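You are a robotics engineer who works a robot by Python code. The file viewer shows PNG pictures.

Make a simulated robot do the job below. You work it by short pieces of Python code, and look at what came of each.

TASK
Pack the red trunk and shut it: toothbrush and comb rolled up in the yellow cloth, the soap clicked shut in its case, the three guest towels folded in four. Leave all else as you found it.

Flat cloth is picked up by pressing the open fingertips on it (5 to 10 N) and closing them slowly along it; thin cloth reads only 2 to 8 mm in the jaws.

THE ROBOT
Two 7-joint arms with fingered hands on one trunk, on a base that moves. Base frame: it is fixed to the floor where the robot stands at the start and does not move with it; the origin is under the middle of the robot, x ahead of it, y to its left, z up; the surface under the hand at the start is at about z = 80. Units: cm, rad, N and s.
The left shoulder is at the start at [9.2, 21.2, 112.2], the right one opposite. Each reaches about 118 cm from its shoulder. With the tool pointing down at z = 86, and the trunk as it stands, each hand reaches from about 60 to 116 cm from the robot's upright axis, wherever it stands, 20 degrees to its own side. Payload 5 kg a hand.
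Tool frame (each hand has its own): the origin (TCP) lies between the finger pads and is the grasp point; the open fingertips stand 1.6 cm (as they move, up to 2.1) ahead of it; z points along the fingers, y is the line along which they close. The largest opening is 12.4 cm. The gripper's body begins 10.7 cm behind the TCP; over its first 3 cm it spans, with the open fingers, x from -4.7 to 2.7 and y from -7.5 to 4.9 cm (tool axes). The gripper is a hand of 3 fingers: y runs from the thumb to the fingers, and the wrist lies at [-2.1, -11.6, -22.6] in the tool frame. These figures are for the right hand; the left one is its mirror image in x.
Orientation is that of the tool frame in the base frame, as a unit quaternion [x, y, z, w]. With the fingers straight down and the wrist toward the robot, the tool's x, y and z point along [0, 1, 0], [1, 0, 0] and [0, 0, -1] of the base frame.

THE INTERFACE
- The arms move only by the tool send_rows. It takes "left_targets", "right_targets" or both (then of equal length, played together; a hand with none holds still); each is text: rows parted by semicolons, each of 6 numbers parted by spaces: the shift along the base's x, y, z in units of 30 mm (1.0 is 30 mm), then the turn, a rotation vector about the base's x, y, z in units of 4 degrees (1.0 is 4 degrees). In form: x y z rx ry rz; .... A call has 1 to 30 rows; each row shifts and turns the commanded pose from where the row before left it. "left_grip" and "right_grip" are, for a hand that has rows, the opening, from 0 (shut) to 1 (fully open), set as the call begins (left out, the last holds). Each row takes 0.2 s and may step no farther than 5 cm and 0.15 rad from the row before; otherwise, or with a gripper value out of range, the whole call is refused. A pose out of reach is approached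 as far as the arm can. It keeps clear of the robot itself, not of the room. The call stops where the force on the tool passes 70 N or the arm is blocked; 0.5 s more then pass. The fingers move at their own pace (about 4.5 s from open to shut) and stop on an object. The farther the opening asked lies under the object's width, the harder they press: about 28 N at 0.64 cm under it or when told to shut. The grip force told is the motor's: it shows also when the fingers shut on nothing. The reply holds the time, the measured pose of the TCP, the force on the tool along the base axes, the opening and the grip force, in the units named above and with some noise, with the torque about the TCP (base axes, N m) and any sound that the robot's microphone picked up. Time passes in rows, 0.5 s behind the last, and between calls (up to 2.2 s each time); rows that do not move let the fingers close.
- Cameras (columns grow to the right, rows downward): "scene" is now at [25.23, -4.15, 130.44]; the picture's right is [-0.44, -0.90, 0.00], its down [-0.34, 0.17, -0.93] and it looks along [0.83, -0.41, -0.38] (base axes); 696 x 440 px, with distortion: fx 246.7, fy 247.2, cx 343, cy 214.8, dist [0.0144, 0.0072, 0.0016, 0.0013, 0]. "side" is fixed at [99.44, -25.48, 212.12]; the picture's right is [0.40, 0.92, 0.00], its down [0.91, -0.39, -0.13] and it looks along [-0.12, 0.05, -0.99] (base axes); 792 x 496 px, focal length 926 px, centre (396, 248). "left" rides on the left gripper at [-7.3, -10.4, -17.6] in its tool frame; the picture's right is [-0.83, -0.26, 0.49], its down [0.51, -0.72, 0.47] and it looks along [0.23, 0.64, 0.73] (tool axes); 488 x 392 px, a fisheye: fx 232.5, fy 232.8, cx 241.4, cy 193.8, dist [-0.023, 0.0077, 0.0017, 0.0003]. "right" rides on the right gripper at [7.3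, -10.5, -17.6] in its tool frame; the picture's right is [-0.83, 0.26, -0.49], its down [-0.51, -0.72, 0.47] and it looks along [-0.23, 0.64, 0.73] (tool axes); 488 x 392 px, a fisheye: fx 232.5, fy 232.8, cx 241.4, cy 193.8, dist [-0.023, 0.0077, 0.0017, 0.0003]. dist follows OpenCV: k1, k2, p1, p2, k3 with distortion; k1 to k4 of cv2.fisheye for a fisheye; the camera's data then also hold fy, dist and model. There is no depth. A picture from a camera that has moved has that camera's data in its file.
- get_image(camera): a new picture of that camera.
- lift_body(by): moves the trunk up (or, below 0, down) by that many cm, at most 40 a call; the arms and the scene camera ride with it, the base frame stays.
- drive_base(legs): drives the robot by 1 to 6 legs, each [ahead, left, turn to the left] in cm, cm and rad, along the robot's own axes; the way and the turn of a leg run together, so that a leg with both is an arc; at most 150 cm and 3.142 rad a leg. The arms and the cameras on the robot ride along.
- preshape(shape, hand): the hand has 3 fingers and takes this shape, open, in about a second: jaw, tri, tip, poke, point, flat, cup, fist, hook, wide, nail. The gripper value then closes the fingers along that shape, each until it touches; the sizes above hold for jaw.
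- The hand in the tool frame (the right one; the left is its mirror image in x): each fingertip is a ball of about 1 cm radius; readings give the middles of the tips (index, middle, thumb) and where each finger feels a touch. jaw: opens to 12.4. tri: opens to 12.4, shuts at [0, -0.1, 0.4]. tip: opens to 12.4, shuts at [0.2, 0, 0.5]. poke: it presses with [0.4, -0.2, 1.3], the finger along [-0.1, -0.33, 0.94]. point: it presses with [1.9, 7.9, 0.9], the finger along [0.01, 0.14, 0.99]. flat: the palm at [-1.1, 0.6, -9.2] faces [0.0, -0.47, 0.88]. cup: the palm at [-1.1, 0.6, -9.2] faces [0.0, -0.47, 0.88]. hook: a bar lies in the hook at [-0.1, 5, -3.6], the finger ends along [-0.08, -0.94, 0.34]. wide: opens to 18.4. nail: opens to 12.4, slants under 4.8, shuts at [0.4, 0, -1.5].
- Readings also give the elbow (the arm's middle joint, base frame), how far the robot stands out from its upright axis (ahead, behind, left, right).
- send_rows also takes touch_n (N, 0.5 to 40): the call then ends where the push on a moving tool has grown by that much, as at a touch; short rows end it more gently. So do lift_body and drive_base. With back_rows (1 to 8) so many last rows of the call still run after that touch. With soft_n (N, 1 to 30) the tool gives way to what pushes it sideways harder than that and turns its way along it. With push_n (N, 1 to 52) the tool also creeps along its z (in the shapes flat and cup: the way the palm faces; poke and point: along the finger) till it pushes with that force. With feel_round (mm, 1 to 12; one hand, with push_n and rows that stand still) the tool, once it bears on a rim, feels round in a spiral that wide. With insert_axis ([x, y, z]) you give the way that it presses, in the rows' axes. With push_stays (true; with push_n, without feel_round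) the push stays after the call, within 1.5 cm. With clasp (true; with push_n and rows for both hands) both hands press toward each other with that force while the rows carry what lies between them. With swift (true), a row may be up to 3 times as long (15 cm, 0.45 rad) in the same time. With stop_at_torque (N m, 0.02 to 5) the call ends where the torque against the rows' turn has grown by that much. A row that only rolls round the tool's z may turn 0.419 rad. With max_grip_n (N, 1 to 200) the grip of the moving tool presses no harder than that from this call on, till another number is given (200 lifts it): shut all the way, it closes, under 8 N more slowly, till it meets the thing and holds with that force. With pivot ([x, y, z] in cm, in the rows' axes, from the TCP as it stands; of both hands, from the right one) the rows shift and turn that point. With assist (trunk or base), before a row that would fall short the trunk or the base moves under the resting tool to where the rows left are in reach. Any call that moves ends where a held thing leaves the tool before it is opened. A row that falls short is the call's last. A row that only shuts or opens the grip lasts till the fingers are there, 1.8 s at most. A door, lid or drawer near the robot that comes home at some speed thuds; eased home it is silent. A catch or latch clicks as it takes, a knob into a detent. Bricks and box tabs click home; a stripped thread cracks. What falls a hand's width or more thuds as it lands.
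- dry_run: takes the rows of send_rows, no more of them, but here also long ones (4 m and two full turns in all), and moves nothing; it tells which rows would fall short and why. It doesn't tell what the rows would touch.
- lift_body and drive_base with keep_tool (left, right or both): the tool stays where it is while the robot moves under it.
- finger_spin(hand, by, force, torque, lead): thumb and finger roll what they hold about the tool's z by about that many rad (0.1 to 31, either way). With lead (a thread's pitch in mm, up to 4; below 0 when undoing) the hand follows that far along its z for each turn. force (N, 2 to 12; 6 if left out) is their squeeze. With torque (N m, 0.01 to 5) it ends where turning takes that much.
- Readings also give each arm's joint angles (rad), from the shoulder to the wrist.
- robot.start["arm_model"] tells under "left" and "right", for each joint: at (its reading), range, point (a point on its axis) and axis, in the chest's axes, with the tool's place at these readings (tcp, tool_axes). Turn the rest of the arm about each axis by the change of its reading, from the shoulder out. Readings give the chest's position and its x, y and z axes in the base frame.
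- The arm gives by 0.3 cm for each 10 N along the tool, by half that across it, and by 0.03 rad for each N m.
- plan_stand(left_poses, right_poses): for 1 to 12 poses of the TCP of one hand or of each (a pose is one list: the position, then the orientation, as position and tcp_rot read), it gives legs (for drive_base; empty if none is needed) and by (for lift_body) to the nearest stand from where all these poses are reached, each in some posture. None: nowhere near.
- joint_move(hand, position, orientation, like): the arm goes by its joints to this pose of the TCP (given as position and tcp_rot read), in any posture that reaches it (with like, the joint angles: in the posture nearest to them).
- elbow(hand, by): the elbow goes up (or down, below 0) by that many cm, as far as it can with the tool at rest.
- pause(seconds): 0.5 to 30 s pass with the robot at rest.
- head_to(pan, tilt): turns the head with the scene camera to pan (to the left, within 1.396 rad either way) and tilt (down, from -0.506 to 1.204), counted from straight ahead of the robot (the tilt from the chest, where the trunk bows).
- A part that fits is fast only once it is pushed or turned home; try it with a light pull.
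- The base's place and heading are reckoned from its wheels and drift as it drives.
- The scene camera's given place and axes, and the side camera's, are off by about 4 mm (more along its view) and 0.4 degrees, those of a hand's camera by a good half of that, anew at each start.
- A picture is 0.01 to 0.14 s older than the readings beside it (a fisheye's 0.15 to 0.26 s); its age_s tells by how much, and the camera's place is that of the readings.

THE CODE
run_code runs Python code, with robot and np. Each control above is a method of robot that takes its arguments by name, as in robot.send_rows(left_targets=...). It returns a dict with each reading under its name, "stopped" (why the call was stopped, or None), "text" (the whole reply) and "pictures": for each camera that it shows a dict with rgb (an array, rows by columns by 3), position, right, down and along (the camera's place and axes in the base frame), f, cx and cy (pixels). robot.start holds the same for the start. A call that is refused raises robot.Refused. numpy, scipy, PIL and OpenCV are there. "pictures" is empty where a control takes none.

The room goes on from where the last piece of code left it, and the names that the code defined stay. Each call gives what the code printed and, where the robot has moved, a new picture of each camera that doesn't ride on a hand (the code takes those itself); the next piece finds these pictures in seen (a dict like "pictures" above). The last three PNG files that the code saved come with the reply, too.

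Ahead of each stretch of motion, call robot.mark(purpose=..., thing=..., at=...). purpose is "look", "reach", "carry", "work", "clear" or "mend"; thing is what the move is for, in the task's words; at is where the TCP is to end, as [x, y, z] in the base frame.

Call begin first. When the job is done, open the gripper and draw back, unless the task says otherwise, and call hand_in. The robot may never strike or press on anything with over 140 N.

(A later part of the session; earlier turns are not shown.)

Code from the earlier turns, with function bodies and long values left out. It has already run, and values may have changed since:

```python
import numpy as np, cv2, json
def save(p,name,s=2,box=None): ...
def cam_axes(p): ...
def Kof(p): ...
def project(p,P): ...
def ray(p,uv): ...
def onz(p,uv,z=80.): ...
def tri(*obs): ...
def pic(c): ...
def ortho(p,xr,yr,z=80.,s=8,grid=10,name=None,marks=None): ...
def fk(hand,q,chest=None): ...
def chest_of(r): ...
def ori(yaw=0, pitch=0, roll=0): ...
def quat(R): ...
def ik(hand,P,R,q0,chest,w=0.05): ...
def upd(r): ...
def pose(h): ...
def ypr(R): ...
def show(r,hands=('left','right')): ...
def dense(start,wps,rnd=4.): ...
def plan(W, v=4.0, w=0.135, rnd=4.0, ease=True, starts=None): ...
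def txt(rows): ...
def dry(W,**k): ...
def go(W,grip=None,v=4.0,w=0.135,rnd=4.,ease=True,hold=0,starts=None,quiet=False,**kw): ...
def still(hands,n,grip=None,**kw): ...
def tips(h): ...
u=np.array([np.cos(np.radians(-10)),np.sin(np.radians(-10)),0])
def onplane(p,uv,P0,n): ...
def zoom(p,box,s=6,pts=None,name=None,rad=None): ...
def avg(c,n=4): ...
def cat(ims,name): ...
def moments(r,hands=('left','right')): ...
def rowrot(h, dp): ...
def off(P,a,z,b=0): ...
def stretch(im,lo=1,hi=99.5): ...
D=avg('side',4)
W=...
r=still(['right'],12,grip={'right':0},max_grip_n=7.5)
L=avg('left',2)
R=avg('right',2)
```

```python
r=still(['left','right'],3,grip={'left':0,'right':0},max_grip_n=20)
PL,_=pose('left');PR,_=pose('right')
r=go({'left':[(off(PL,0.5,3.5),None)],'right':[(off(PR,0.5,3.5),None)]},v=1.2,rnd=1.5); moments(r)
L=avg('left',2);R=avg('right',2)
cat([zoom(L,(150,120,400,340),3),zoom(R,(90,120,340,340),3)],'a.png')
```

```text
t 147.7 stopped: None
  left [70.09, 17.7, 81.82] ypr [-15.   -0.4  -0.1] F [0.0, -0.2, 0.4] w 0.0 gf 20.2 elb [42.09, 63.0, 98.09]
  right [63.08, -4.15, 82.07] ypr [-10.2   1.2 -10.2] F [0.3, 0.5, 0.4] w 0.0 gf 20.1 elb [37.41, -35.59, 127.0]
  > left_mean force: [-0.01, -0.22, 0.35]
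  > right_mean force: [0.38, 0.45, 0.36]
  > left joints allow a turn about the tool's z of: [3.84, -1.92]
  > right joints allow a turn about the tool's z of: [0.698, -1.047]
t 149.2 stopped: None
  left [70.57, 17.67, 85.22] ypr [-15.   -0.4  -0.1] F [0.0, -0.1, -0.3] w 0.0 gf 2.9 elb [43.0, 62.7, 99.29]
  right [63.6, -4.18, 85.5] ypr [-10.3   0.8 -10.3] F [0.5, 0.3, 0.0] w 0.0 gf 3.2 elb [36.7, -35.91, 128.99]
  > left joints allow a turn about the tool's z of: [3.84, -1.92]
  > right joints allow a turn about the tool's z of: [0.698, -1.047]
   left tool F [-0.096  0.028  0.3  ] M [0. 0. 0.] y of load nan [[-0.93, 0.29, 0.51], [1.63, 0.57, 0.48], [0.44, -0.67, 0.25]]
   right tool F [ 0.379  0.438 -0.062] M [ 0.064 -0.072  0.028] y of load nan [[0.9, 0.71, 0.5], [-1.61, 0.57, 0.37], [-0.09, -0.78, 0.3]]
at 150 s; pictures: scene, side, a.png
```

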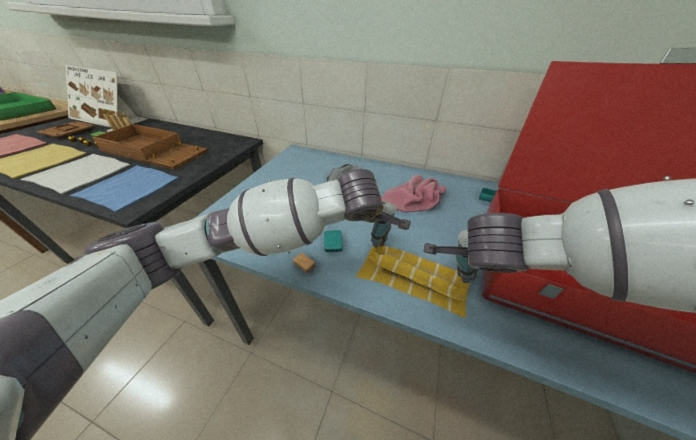

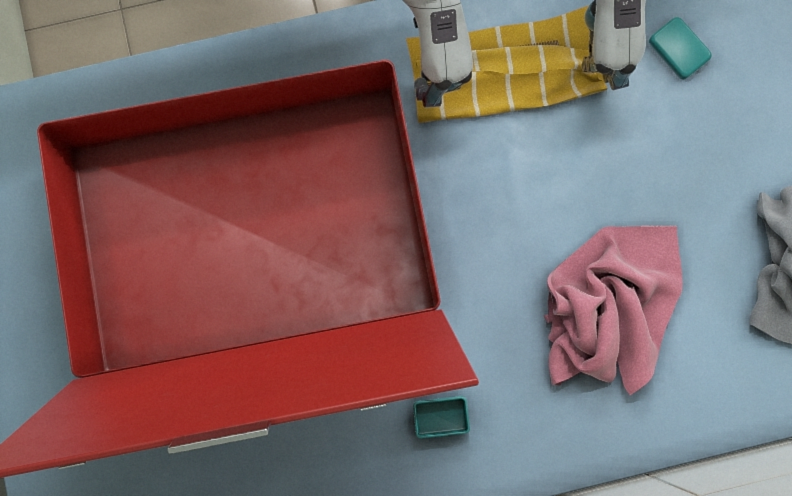

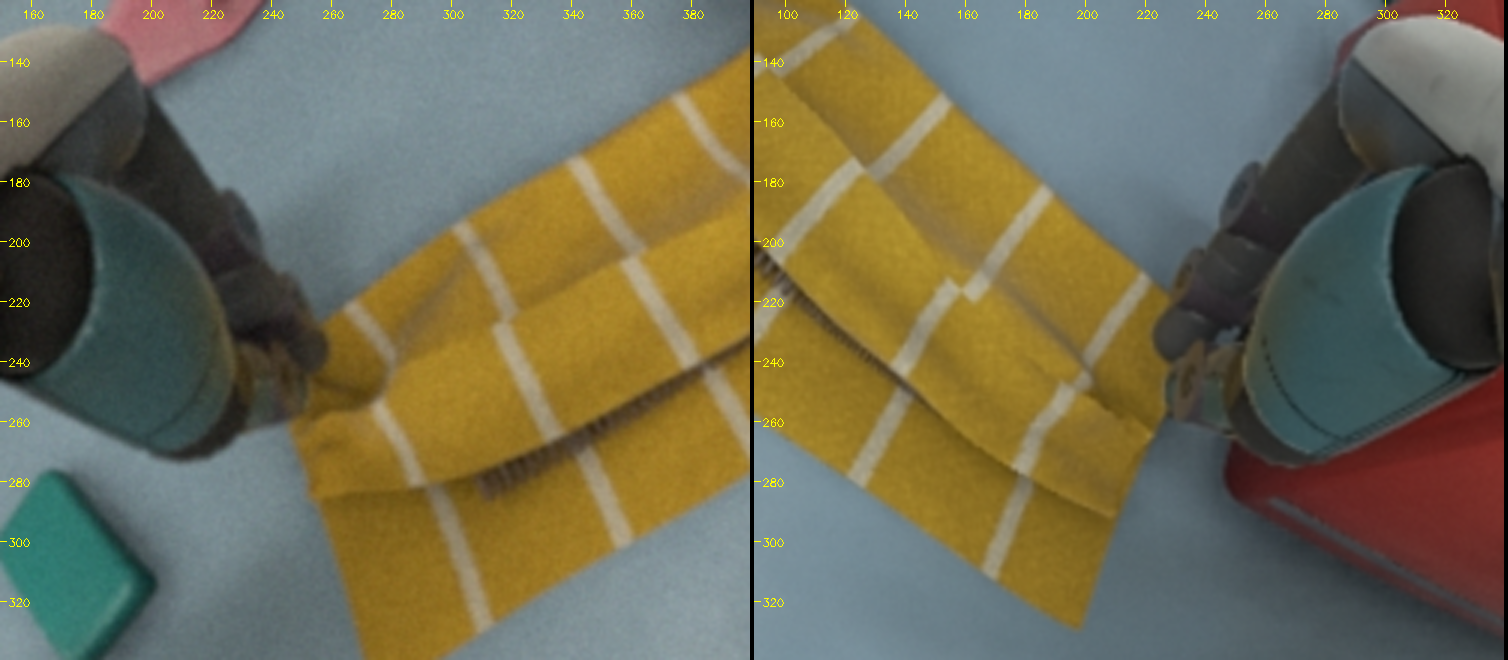

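```python
def tcp_for(pt,Rm,local): return np.array(pt,float)-Rm@np.array(local,float)
RL=ori(-22,-12);RR=ori(-11,-12)
tl=tcp_for((71.6,16.3,80.95),RL,(0.35,5.5,0.5)); tr=tcp_for((66.9,-3.7,81.3),RR,(-0.4,5.5,0.5)); print(tl,tr)
robot.mark(purpose='mend',thing='yellow cloth, stroke the flap back',at=list((tl+tr)/2+u*6))
W={'left':[(tl+[0,0,3.5],RL)],'right':[(tr+[0,0,3.5],RR)]}
d=dry(W)
r=go(W,v=0.5,w=.03,grip={'left':9,'right':9},hold=2,quiet=True)
r=go({'left':[(tl+[0,0,.5],RL)],'right':[(tr+[0,0,.5],RR)]},v=1,touch_n=2)
r=go({'left':[(tl+[0,0,-.6],RL)]},v=.15,ease=False,touch_n=1.5)
r=go({'right':[(tr+[0,0,-.6],RR)]},v=.15,ease=False,touch_n=1.5)
print(tips('left'),tips('right'))
L=avg('left',2);R=avg('right',2)
cat([zoom(L,(150,100,420,340),2.8),zoom(R,(70,100,340,340),2.8)],'a.png')
```

```text
[66.577 17.952 82.583] [61.797 -2.301 82.933]
3 rows: every row is in reach
left fingertips at the last pose, as now bent (base frame): [[66.3, 17.0, 85.6], [67.7, 19.3, 85.5], [66.0, 18.6, 86.0]]
right fingertips at the last pose, as now bent (base frame): [[62.4, -1.5, 85.8], [61.9, -3.9, 85.9], [61.0, -2.3, 86.3]]
t 154.3 stopped: None
  left [66.57, 17.95, 83.07] ypr [-21.7 -12.    0.3] F [-0.1, 0.0, 0.2] w 8.84 gf 0.0 elb [43.59, 62.18, 99.5]
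  right [61.8, -2.29, 83.41] ypr [-11.2 -12.    0.2] F [0.4, -0.5, -0.1] w 9.08 gf 0.0 elb [35.22, -37.89, 127.2]
  > left joints allow a turn about the tool's z of: [3.665, -2.094]
  > right joints allow a turn about the tool's z of: [5.236, -0.873]
t 156.0 stopped: stopped in row 6 (left hand): the force on the tool changed by as much as was asked; the commanded pose now lies on the row's line, as far along as the tool got
  left [66.57, 17.93, 82.63] ypr [-21.7 -11.8   0.2] F [-0.1, -0.3, 1.0] w 8.82 gf 0.0 elb [43.49, 62.19, 99.3]
  > left joints allow a turn about the tool's z of: [3.665, -2.094]
  > stopped in row 6 (left hand): the force on the tool changed by as much as was asked; the commanded pose now lies on the row's line, as far along as the tool got
t 157.8 stopped: stopped in row 6 (right hand): the force on the tool changed by as much as was asked; the commanded pose now lies on the row's line, as far along as the tool got
  right [61.79, -2.26, 82.89] ypr [-11.2 -12.    0.2] F [0.3, -0.6, 0.4] w 9.08 gf 0.1 elb [35.31, -37.8, 126.8]
  > right joints allow a turn about the tool's z of: [5.236, -0.873]
  > stopped in row 6 (right hand): the force on the tool changed by as much as was asked; the commanded pose now lies on the row's line, as far along as the tool got
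[[71.062 15.279 81.045]
 [72.073 17.395 81.061]
 [61.393 20.021 83.533]] [[67.185 -2.535 81.245]
 [66.562 -4.858 81.27 ]
 [56.471 -1.161 83.698]]
at 158 s; pictures: scene, side, a.png
```

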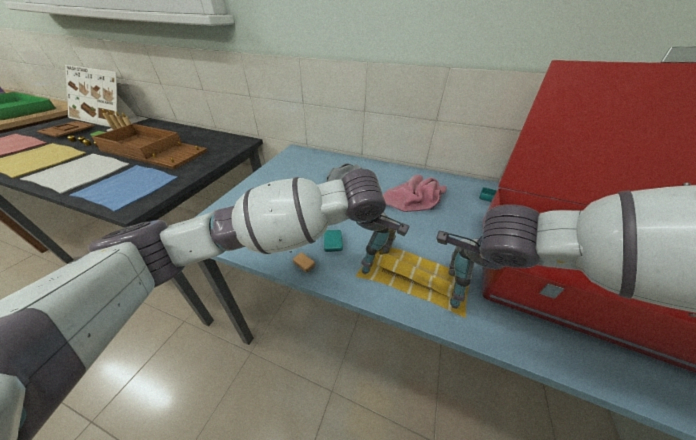

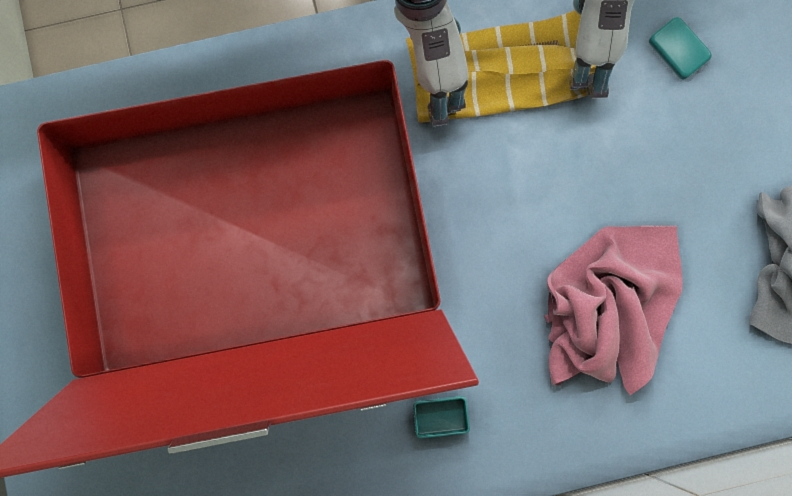

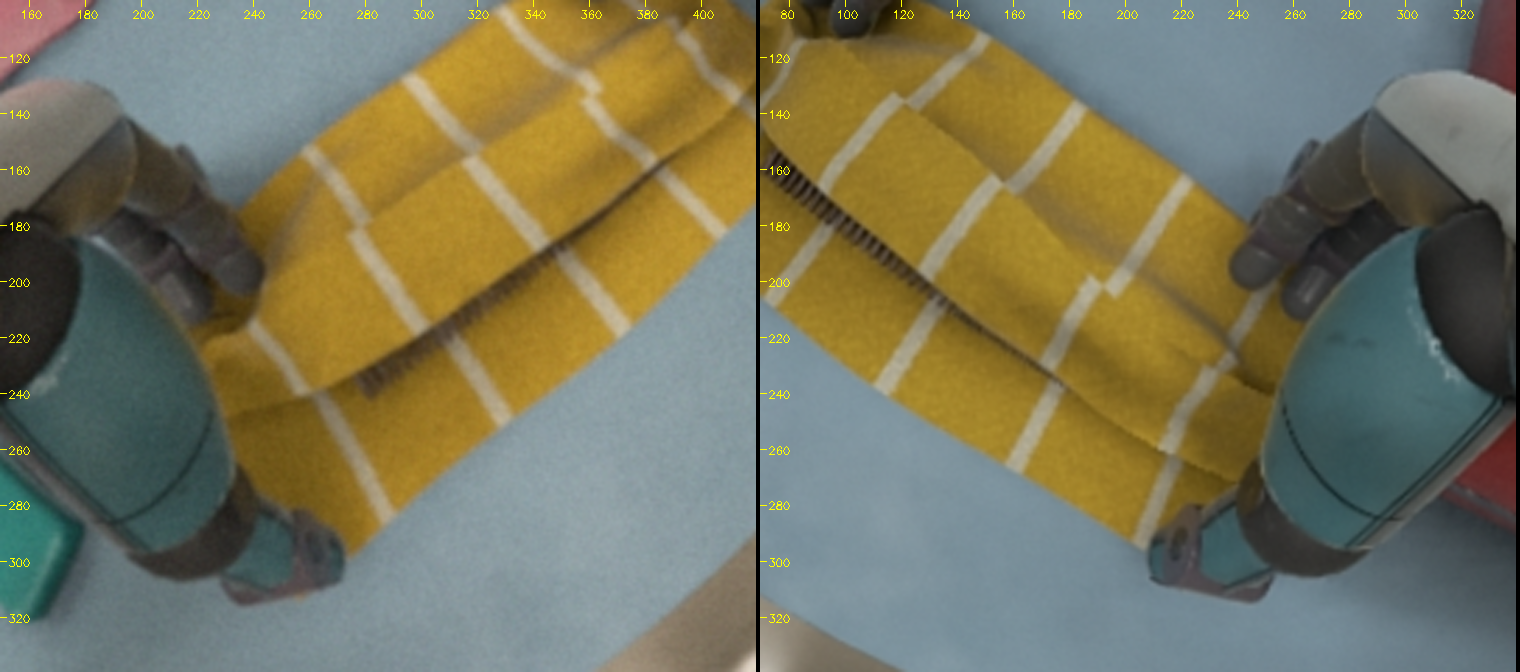

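```python
PL,_=pose('left');PR,_=pose('right')
r=go({'left':[(off(PL,7,0),None)],'right':[(off(PR,7,0),None)]},v=0.8)
L=avg('left',2);R=avg('right',2);D=avg('side',2)
cat([zoom(L,(150,100,420,340),2.8),zoom(R,(70,100,340,340),2.8)],'a.png')
ortho(D,(52,86),(-12,26),z=80.5,s=25,grid=2,name='b.png')
```

```text
t 160.5 stopped: None
  left [73.38, 16.69, 82.63] ypr [-21.7 -11.9   0.2] F [0.0, 0.1, 1.1] w 8.82 gf 0.0 elb [45.91, 58.79, 99.91]
  right [68.61, -3.47, 82.88] ypr [-11.1 -11.9   0.3] F [0.3, -0.5, 1.0] w 9.08 gf 0.2 elb [37.19, -35.91, 126.71]
  > left joints allow a turn about the tool's z of: [3.491, -2.443]
  > right joints allow a turn about the tool's z of: [5.411, -0.698]
at 161 s; pictures: scene, side, a.png, b.png
```

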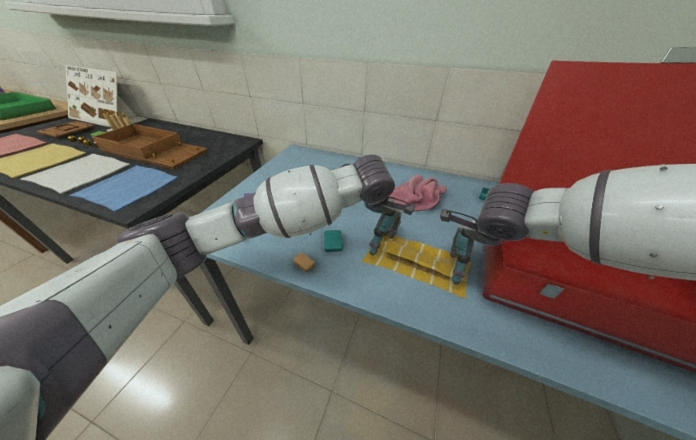

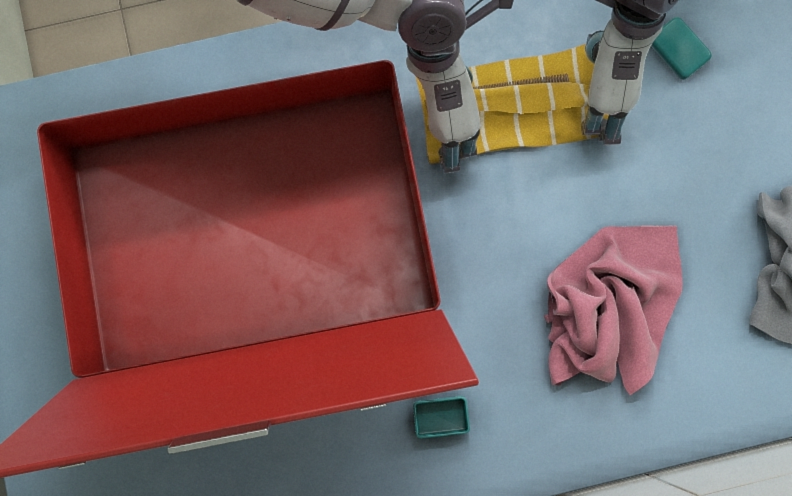

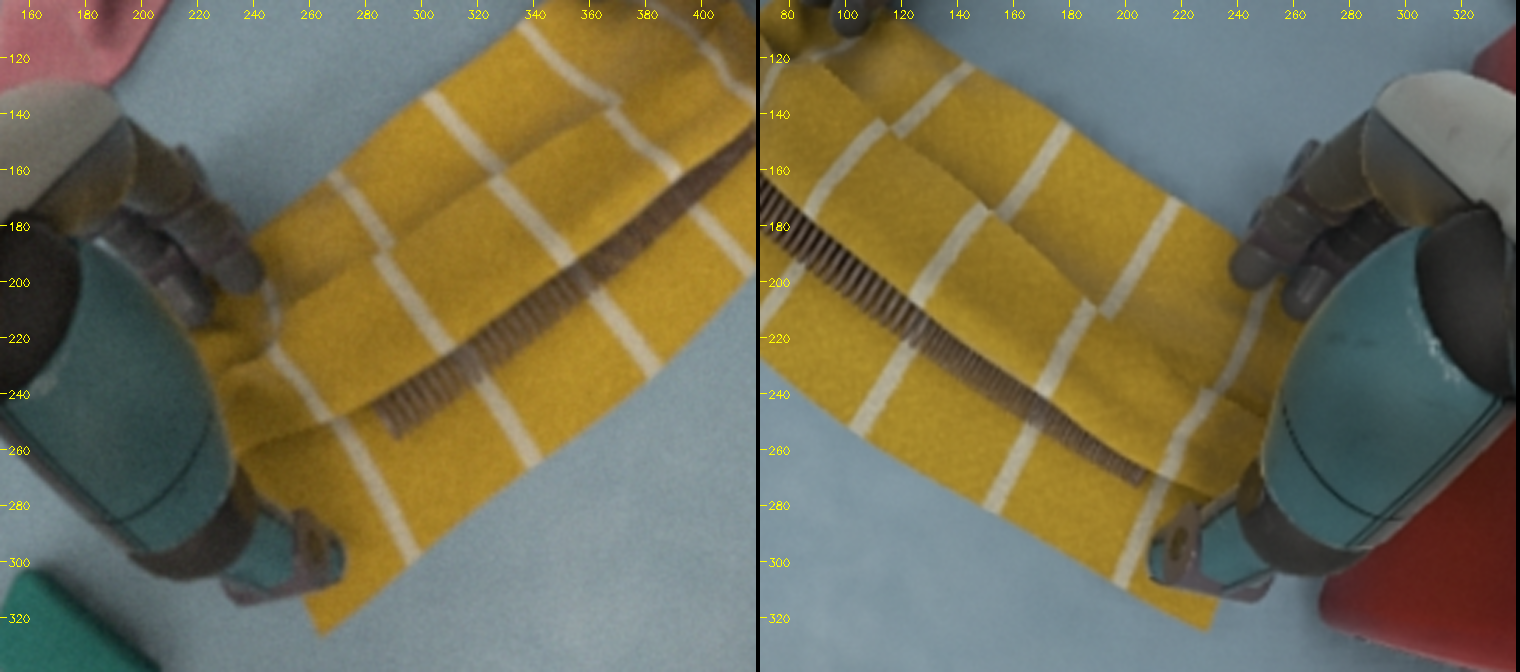

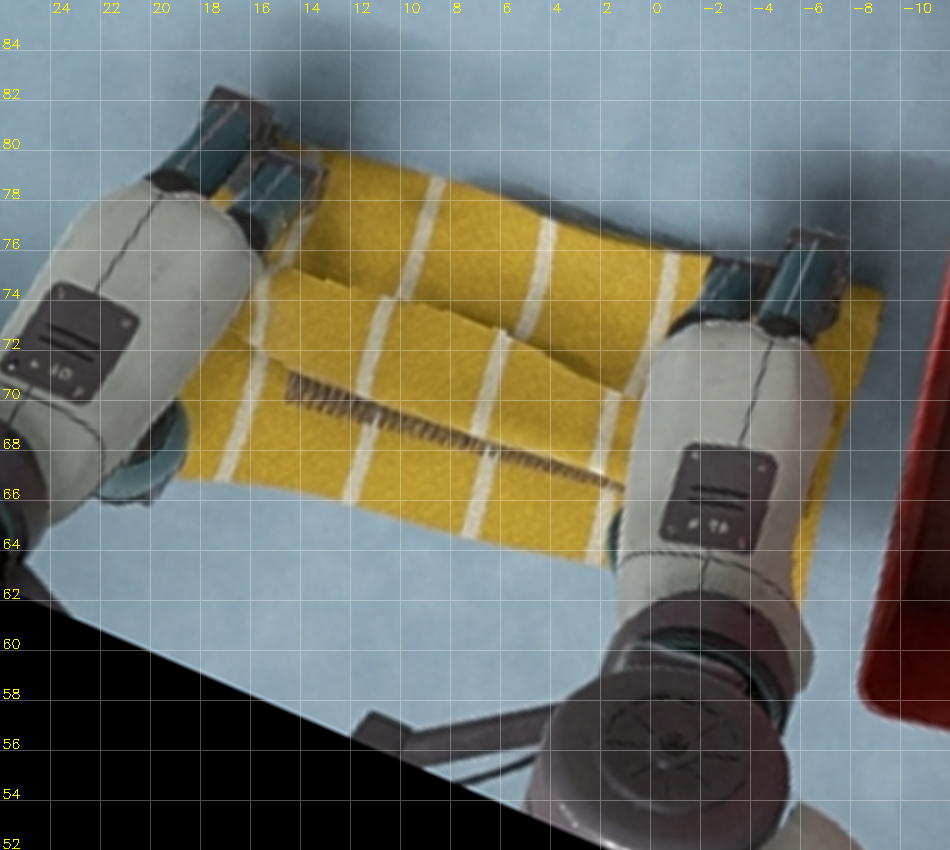

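```python
cat([ortho(L,(56,86),(-12,26),z=80.3,s=20,grid=2,marks=tips('left')),ortho(R,(56,86),(-12,26),z=80.6,s=20,grid=2,marks=tips('right'))],'a.png')
S=avg('scene',3);ortho(S,(56,86),(-12,26),z=80.4,s=25,grid=2,name='b.png')
```

```text
at 161 s; pictures: a.png, b.png
```

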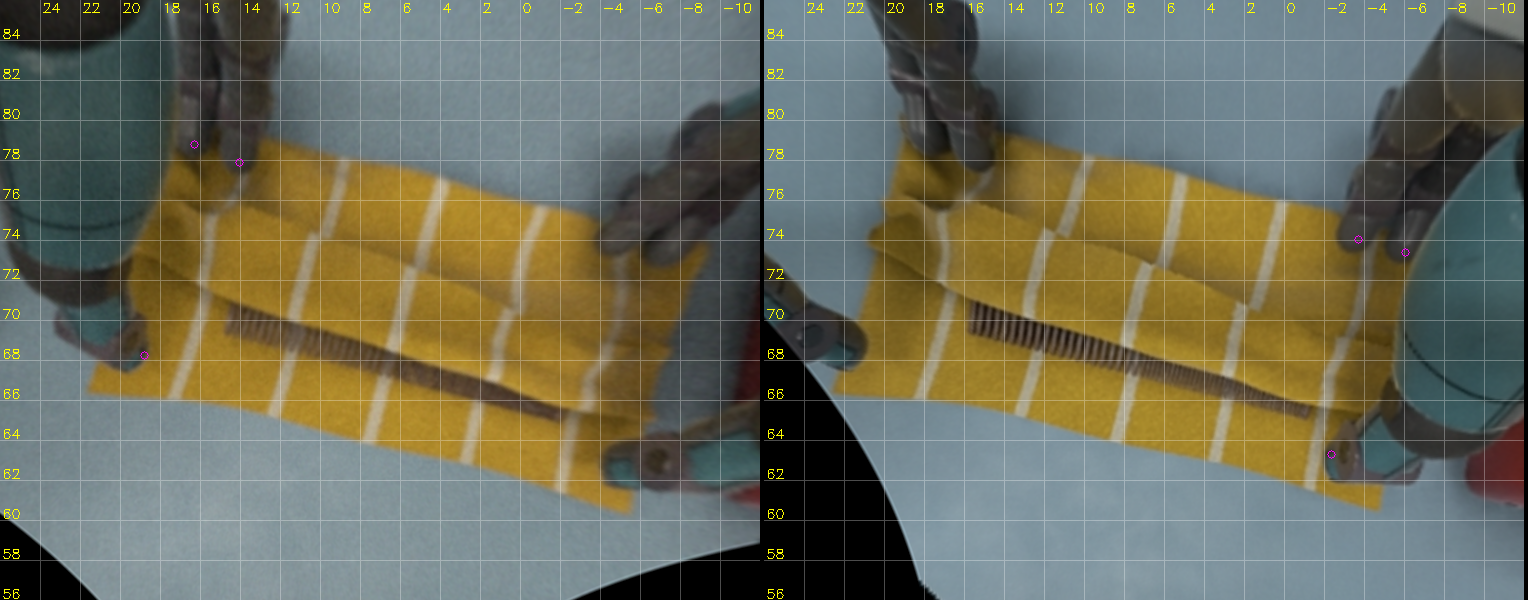

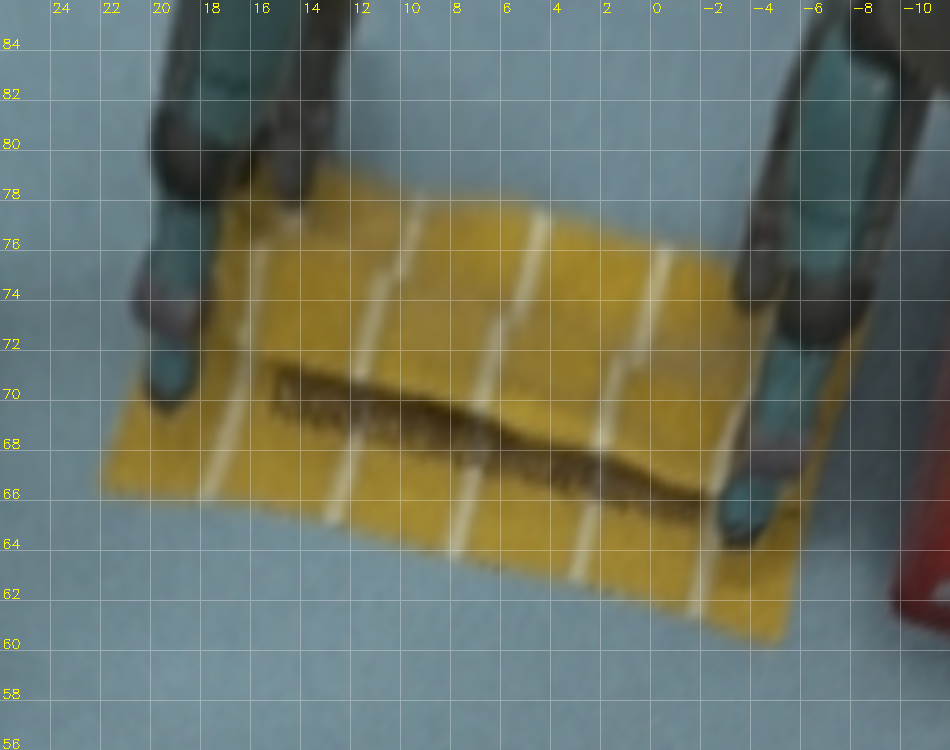

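```python
fl=tips('left')[:2].mean(0); fr=tips('right')[:2].mean(0)
RL=ori(-20,0);RR=ori(-14,0)
tl=tcp_for(fl,RL,(0.35,5.45,0.5)); tr=tcp_for(fr,RR,(-0.4,5.55,0.5)); tl[2]=81.5; tr[2]=81.75
r=go({'left':[(tl,RL)],'right':[(tr,RR)]},w=.07,ease=False,hold=2,push_n=3); moments(r)
PL,_=pose('left');PR,_=pose('right')
r=go({'left':[(off(PL,-3.5,0,3.5),None)],'right':[(off(PR,-3.5,0,3.5),None)]},v=1,push_n=3); moments(r)
L=avg('left',2);R=avg('right',2)
cat([ortho(L,(54,84),(-10,28),z=80.3,s=20,grid=2,marks=tips('left')),ortho(R,(54,84),(-10,28),z=80.6,s=20,grid=2,marks=tips('right'))],'a.png')
print(tips('left'),tips('right'))
```

```text
t 162.4 stopped: None
  left [73.12, 16.74, 81.51] ypr [-20.1  -0.1   0.1] F [0.4, -0.4, 1.7] w 8.82 gf 0.1 elb [42.91, 61.7, 97.9]
  right [68.44, -3.18, 81.74] ypr [-14.    0.1  -0.2] F [0.5, 0.3, 1.7] w 9.08 gf 0.1 elb [37.0, -36.39, 124.8]
  > left_mean force: [0.24, -0.33, 1.17]
  > right_mean force: [0.42, 0.35, 0.61]
  > left joints allow a turn about the tool's z of: [3.665, -1.047]
  > right joints allow a turn about the tool's z of: [5.061, -0.873]
   left tool F [-0.226  0.337 -1.171] M [-0.013  0.079 -0.04 ] y of load 0.7 [[-0.79, 5.38, 0.5], [1.64, 5.52, 0.52], [0.04, -5.64, 0.29]]
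   right tool F [ 0.439  0.324 -0.611] M [-0.046 -0.061  0.01 ] y of load nan [[0.78, 5.57, 0.5], [-1.6, 5.52, 0.46], [0.04, -5.48, 0.34]]
t 164.4 stopped: None
  left [70.29, 20.7, 81.5] ypr [-20.2   0.4   0.2] F [0.6, -1.0, 4.0] w 8.87 gf 0.0 elb [40.01, 65.89, 98.4]
  right [65.58, 0.88, 81.69] ypr [-14.    0.3  -0.2] F [0.6, 0.0, 2.5] w 9.08 gf 0.1 elb [38.62, -34.69, 124.21]
  > left joints allow a turn about the tool's z of: [3.84, -2.094]
  > right joints allow a turn about the tool's z of: [5.061, -1.047]
   left tool F [-0.721  0.935 -3.996] M [-0.215  0.111  0.   ] y of load 5.0 [[-0.79, 5.38, 0.5], [1.52, 5.44, 0.61], [0.04, -5.64, 0.29]]
   right tool F [ 0.136  0.594 -2.498] M [-0.114 -0.085  0.02 ] y of load 4.2 [[0.78, 5.57, 0.5], [-1.63, 5.44, 0.34], [0.04, -5.48, 0.34]]
[[75.07  18.101 81.034]
 [75.924 20.248 80.931]
 [65.013 22.685 81.172]] [[71.175  0.29  81.213]
 [70.467 -2.016 81.382]
 [60.273  2.24  81.324]]
at 165 s; pictures: scene, side, a.png
```

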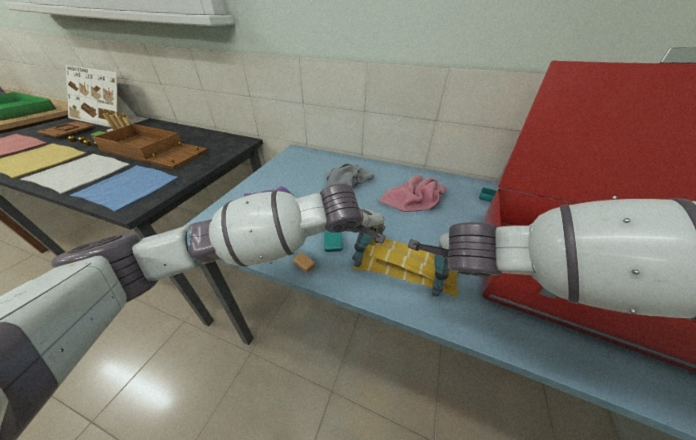

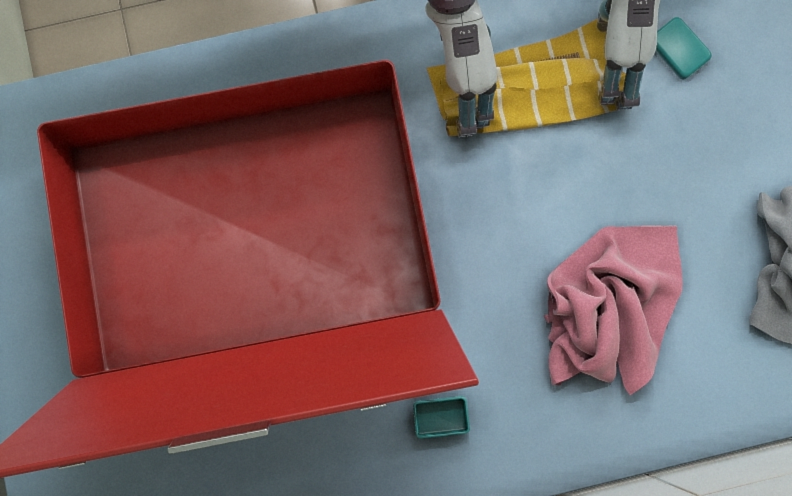

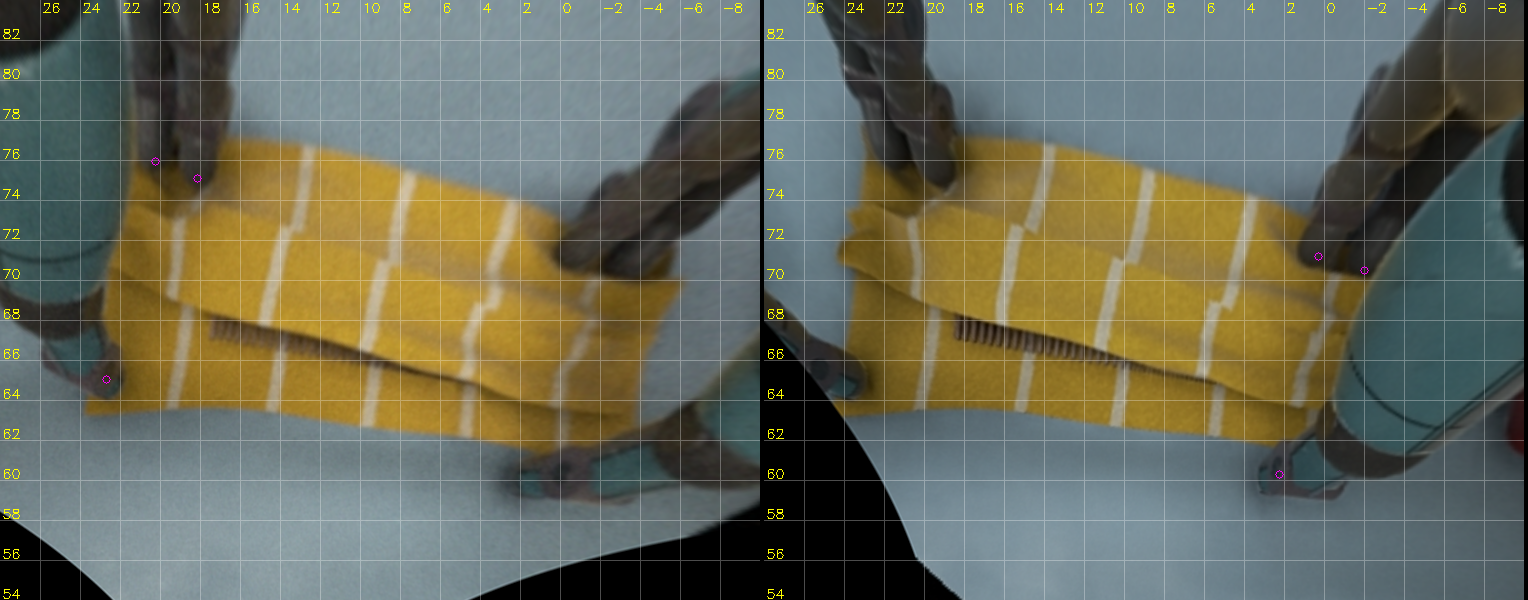

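```python
PL,_=pose('left');PR,_=pose('right')
RL=ori(-14,1.8);RR=ori(-15,2.2)
tl=tcp_for((66.1,20.8,81.2),RL,(0,-2.8,0.35)); tr=tcp_for((62.4,-0.7,81.5),RR,(0,-2.4,0.35)); print(tl,tr)
go({'left':[(PL+[0,0,3],None)],'right':[(PR+[0,0,3],None)]},v=1.6,quiet=True)
go({'left':[(tl+[0,0,2.8],RL)],'right':[(tr+[0,0,2.6],RR)]},v=0.25,w=.012,ease=False,grip={'left':3.6,'right':2.7},quiet=True)
go({'left':[(tl+[0,0,.3],RL)],'right':[(tr+[0,0,.2],RR)]},v=1.,quiet=True)
r=still(['left','right'],6,push_n=4); moments(r)
L=avg('left',2);R=avg('right',2)
cat([zoom(L,(150,100,420,340),2.8),zoom(R,(70,100,340,340),2.8)],'a.png')
```

```text
[68.805 20.126 81.638] [64.704 -1.317 81.942]
t 170.6 stopped: None
  left [68.82, 20.17, 81.61] ypr [-14.1   1.9  -0.2] F [0.6, -0.3, 4.6] w 3.54 gf 0.0 elb [39.69, 65.41, 97.3]
  right [64.66, -1.29, 81.85] ypr [-15.    2.2  -0.1] F [0.7, 0.9, 3.8] w 2.78 gf 0.0 elb [36.98, -36.5, 124.1]
  > left_mean force: [0.37, -0.16, 3.12]
  > left_touch: [-, -, [-0.53, -3.32, 1.65]]
  > right_mean force: [0.31, 0.56, 2.99]
  > right_touch: [-, -, [0.46, -2.8, 1.64]]
  > left joints allow a turn about the tool's z of: [4.014, -0.873]
  > right joints allow a turn about the tool's z of: [5.061, -1.047]
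   left tool F [-0.075  0.501 -3.105] M [ 0.192 -0.017 -0.001] y of load -6.4 [[-0.83, 2.8, 0.44], [1.46, 2.81, 0.48], [-0.05, -2.73, 0.41]]
   right tool F [ 0.615  0.271 -2.983] M [ 0.125 -0.077  0.067] y of load -4.3 [[0.78, 2.32, 0.47], [-1.54, 2.28, 0.52], [-0.02, -2.41, 0.32]]
at 171 s; pictures: scene, side, a.png
```

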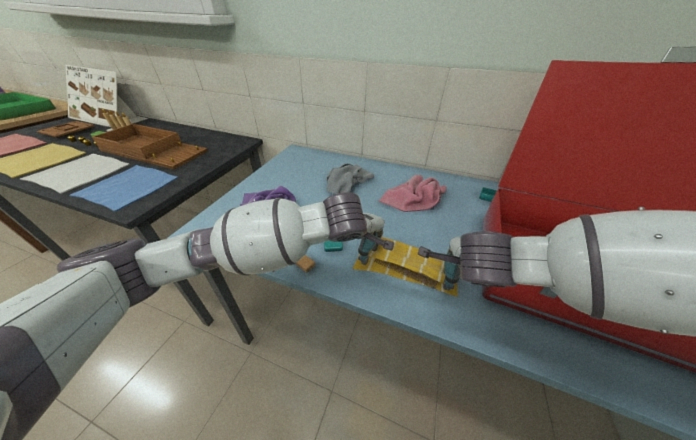

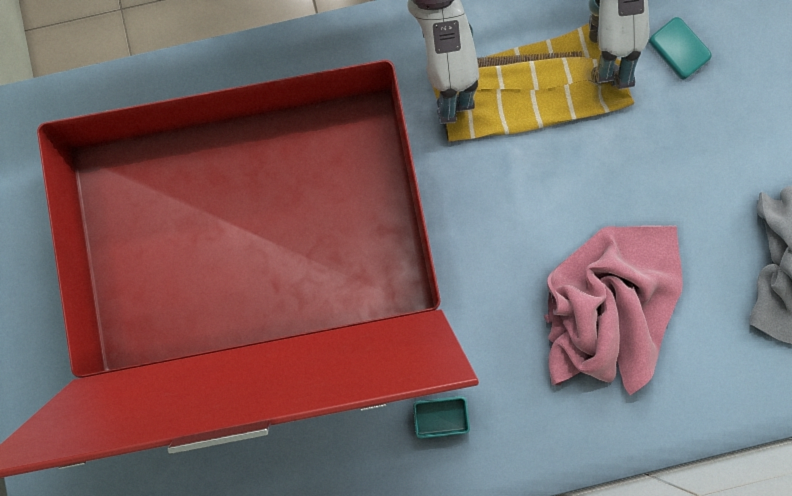

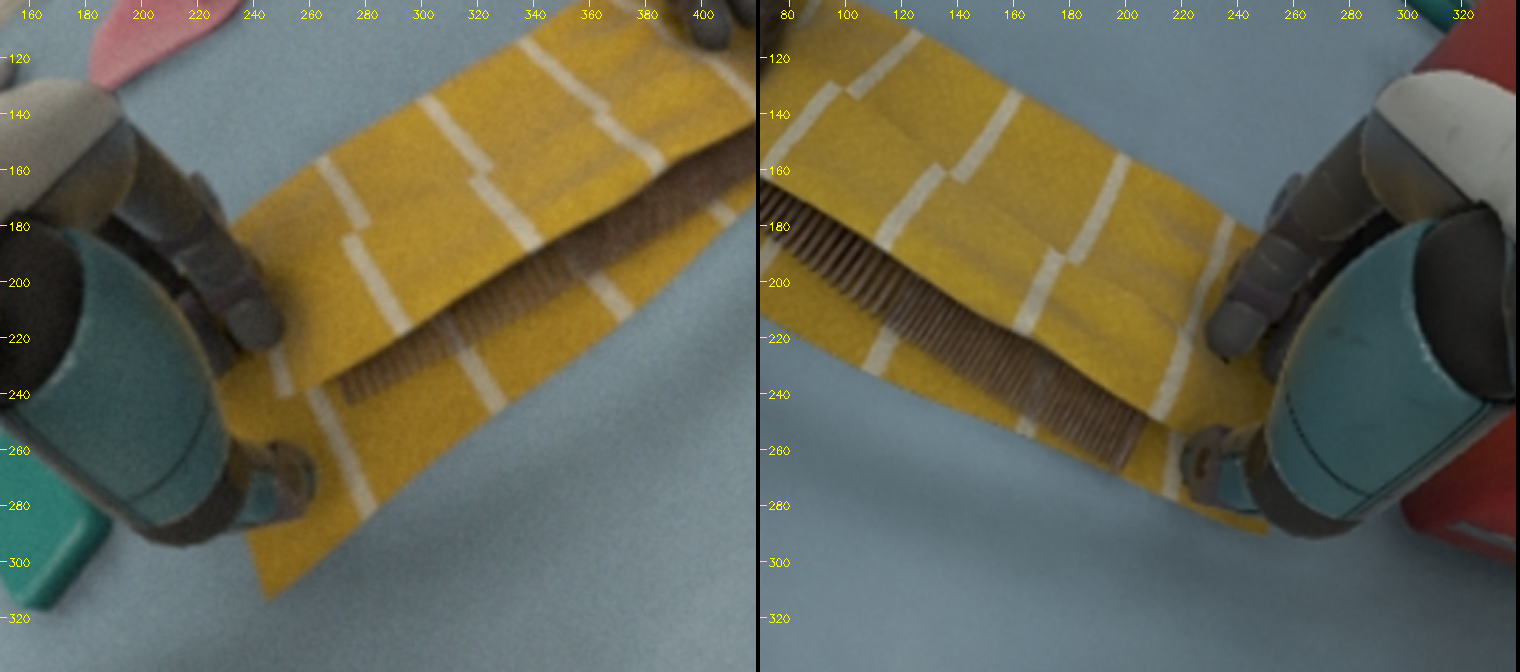

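```python
rl=np.zeros((17,6)); rr=np.zeros((17,6))
rl[:14]=rowrot('left',-1.3/14); rr[:14]=rowrot('right',-1.5/14)
rl[3:15,:3]=u*1.5/12/3; rr[3:15,:3]=u*1.5/12/3
r=show(robot.send_rows(left_targets=txt(rl),right_targets=txt(rr),left_grip=1,right_grip=1,push_n=3.5)); moments(r)
L=avg('left',2);R=avg('right',2)
cat([ortho(L,(54,88),(-10,28),z=80.2,s=20,grid=2,marks=tips('left')),ortho(R,(54,88),(-10,28),z=80.5,s=20,grid=2,marks=tips('right'))],'a.png')
```

```text
t 175.8 stopped: None
  left [70.21, 19.87, 81.4] ypr [-13.9   1.   -0. ] F [-0.4, 0.0, 3.3] w 11.63 gf 0.1 elb [40.49, 64.5, 97.2]
  right [66.16, -1.59, 81.52] ypr [-15.    0.9  -0.3] F [-0.7, 0.3, 3.9] w 12.01 gf 0.2 elb [37.32, -36.1, 123.99]
  > left_mean force: [-0.47, -0.06, 3.39]
  > right_mean force: [-0.63, 0.35, 3.89]
  > right_touch: [-, [-1.0, 7.54, 1.49], -]
  > left joints allow a turn about the tool's z of: [3.84, -1.92]
  > right joints allow a turn about the tool's z of: [5.061, -1.047]
   left tool F [-0.174 -0.383 -3.397] M [-0.17   0.063 -0.019] y of load 5.2 [[-0.86, 7.11, 0.41], [1.62, 7.09, 0.47], [-0.01, -7.23, 0.18]]
   right tool F [ 0.156 -0.635 -3.902] M [ 0.122 -0.126  0.037] y of load -2.9 [[0.94, 7.12, 0.39], [-1.65, 7.19, 0.52], [0.04, -7.16, 0.19]]
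at 176 s; pictures: scene, side, a.png
```

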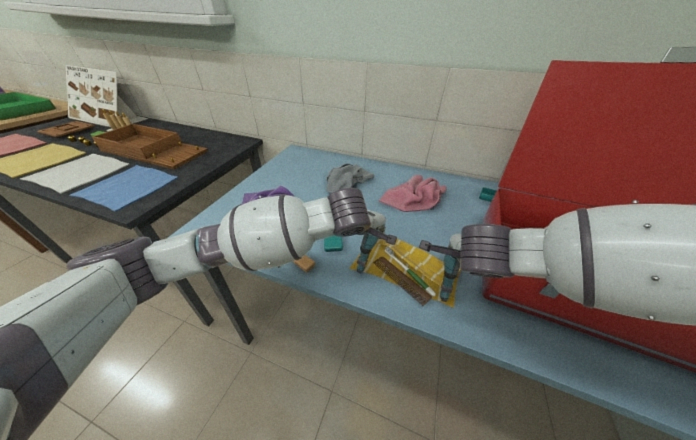

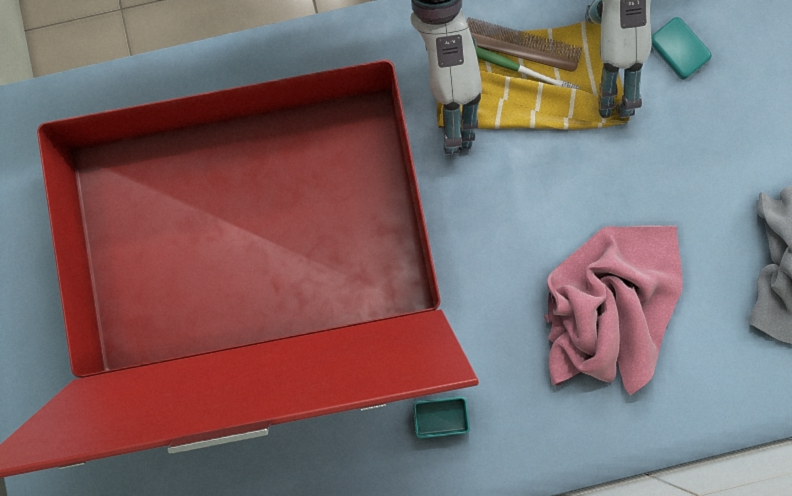

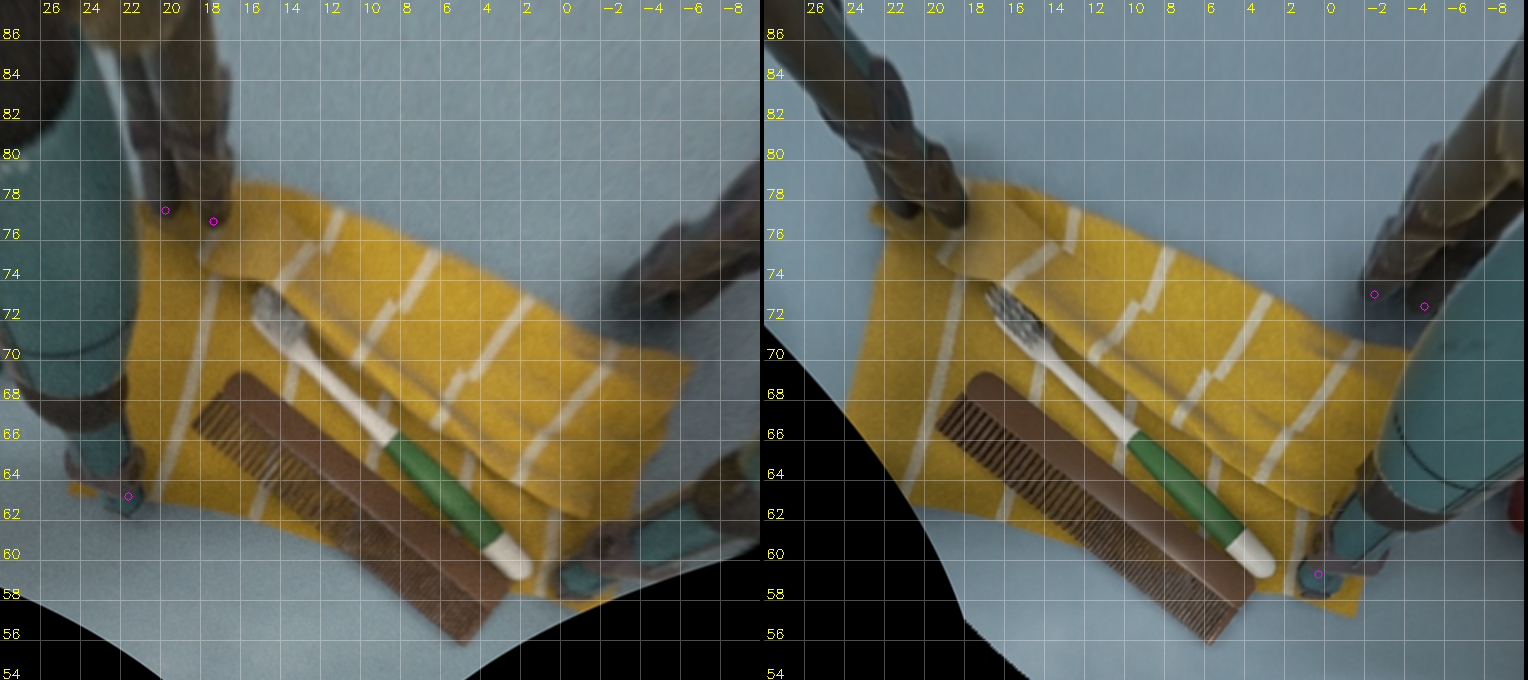

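```python
robot.mark(purpose='mend',thing='comb',at=[62.8,10.6,79.6])
PL,_=pose('left');PR,_=pose('right')
go({'left':[(PL+[0,0,3],None),((64,12.5,87),ori(-32))],'right':[(PR+[0,0,3],None),((57,-13,99),ori(-25))]},v=3.5,rnd=3,quiet=True) if False else None
W={'left':[(PL+[0,0,3.5],None),((65,14,87),ori(-33))],'right':[(PR+[-1,0,6],None),((54,-8,96),ori(-20))]}
d=dry(W,v=3,rnd=3)
r=go(W,v=3,rnd=3,quiet=True)
upd(robot.preshape(shape='nail',hand='left')); upd(robot.preshape(shape='nail',hand='right'))
r=go({'left':[((62.9,10.7,83.5),ori(-38.5))],'right':[((54,-8,96),ori(-20))]},v=0.35,ease=False,grip={'left':4.5,'right':2.7},hold=1)
L=avg('left',3)
ortho(L,(52,84),(-8,26),z=80.3,s=28,grid=2,marks=tips('left'),name='a.png'); print(tips('left'))
```

```text
9 rows: every row is in reach
left fingertips at the last pose, as now bent (base frame): [[70.5, 9.4, 86.4], [71.9, 11.5, 86.2], [59.0, 18.0, 86.7]]
right fingertips at the last pose, as now bent (base frame): [[61.0, -9.6, 95.4], [60.2, -12.0, 95.3], [47.2, -5.5, 95.7]]
t 184.2 stopped: None
  left [62.91, 10.78, 83.53] ypr [-38.6  -0.5  -0. ] F [0.2, -0.3, 0.2] w 4.55 gf 0.2 elb [42.79, 61.11, 97.09]
  right [54.01, -8.16, 95.95] ypr [-20.    0.1  -0.3] F [0.1, 0.6, 0.4] w 2.78 gf 0.0 elb [24.9, -44.79, 130.89]
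  > left joints allow a turn about the tool's z of: [3.665, -1.047]
  > right joints allow a turn about the tool's z of: [4.887, -1.047]
[[65.15   8.419 85.021]
 [63.449 12.001 89.153]
 [60.056 12.71  85.281]]
at 184 s; pictures: scene, side, a.png
```

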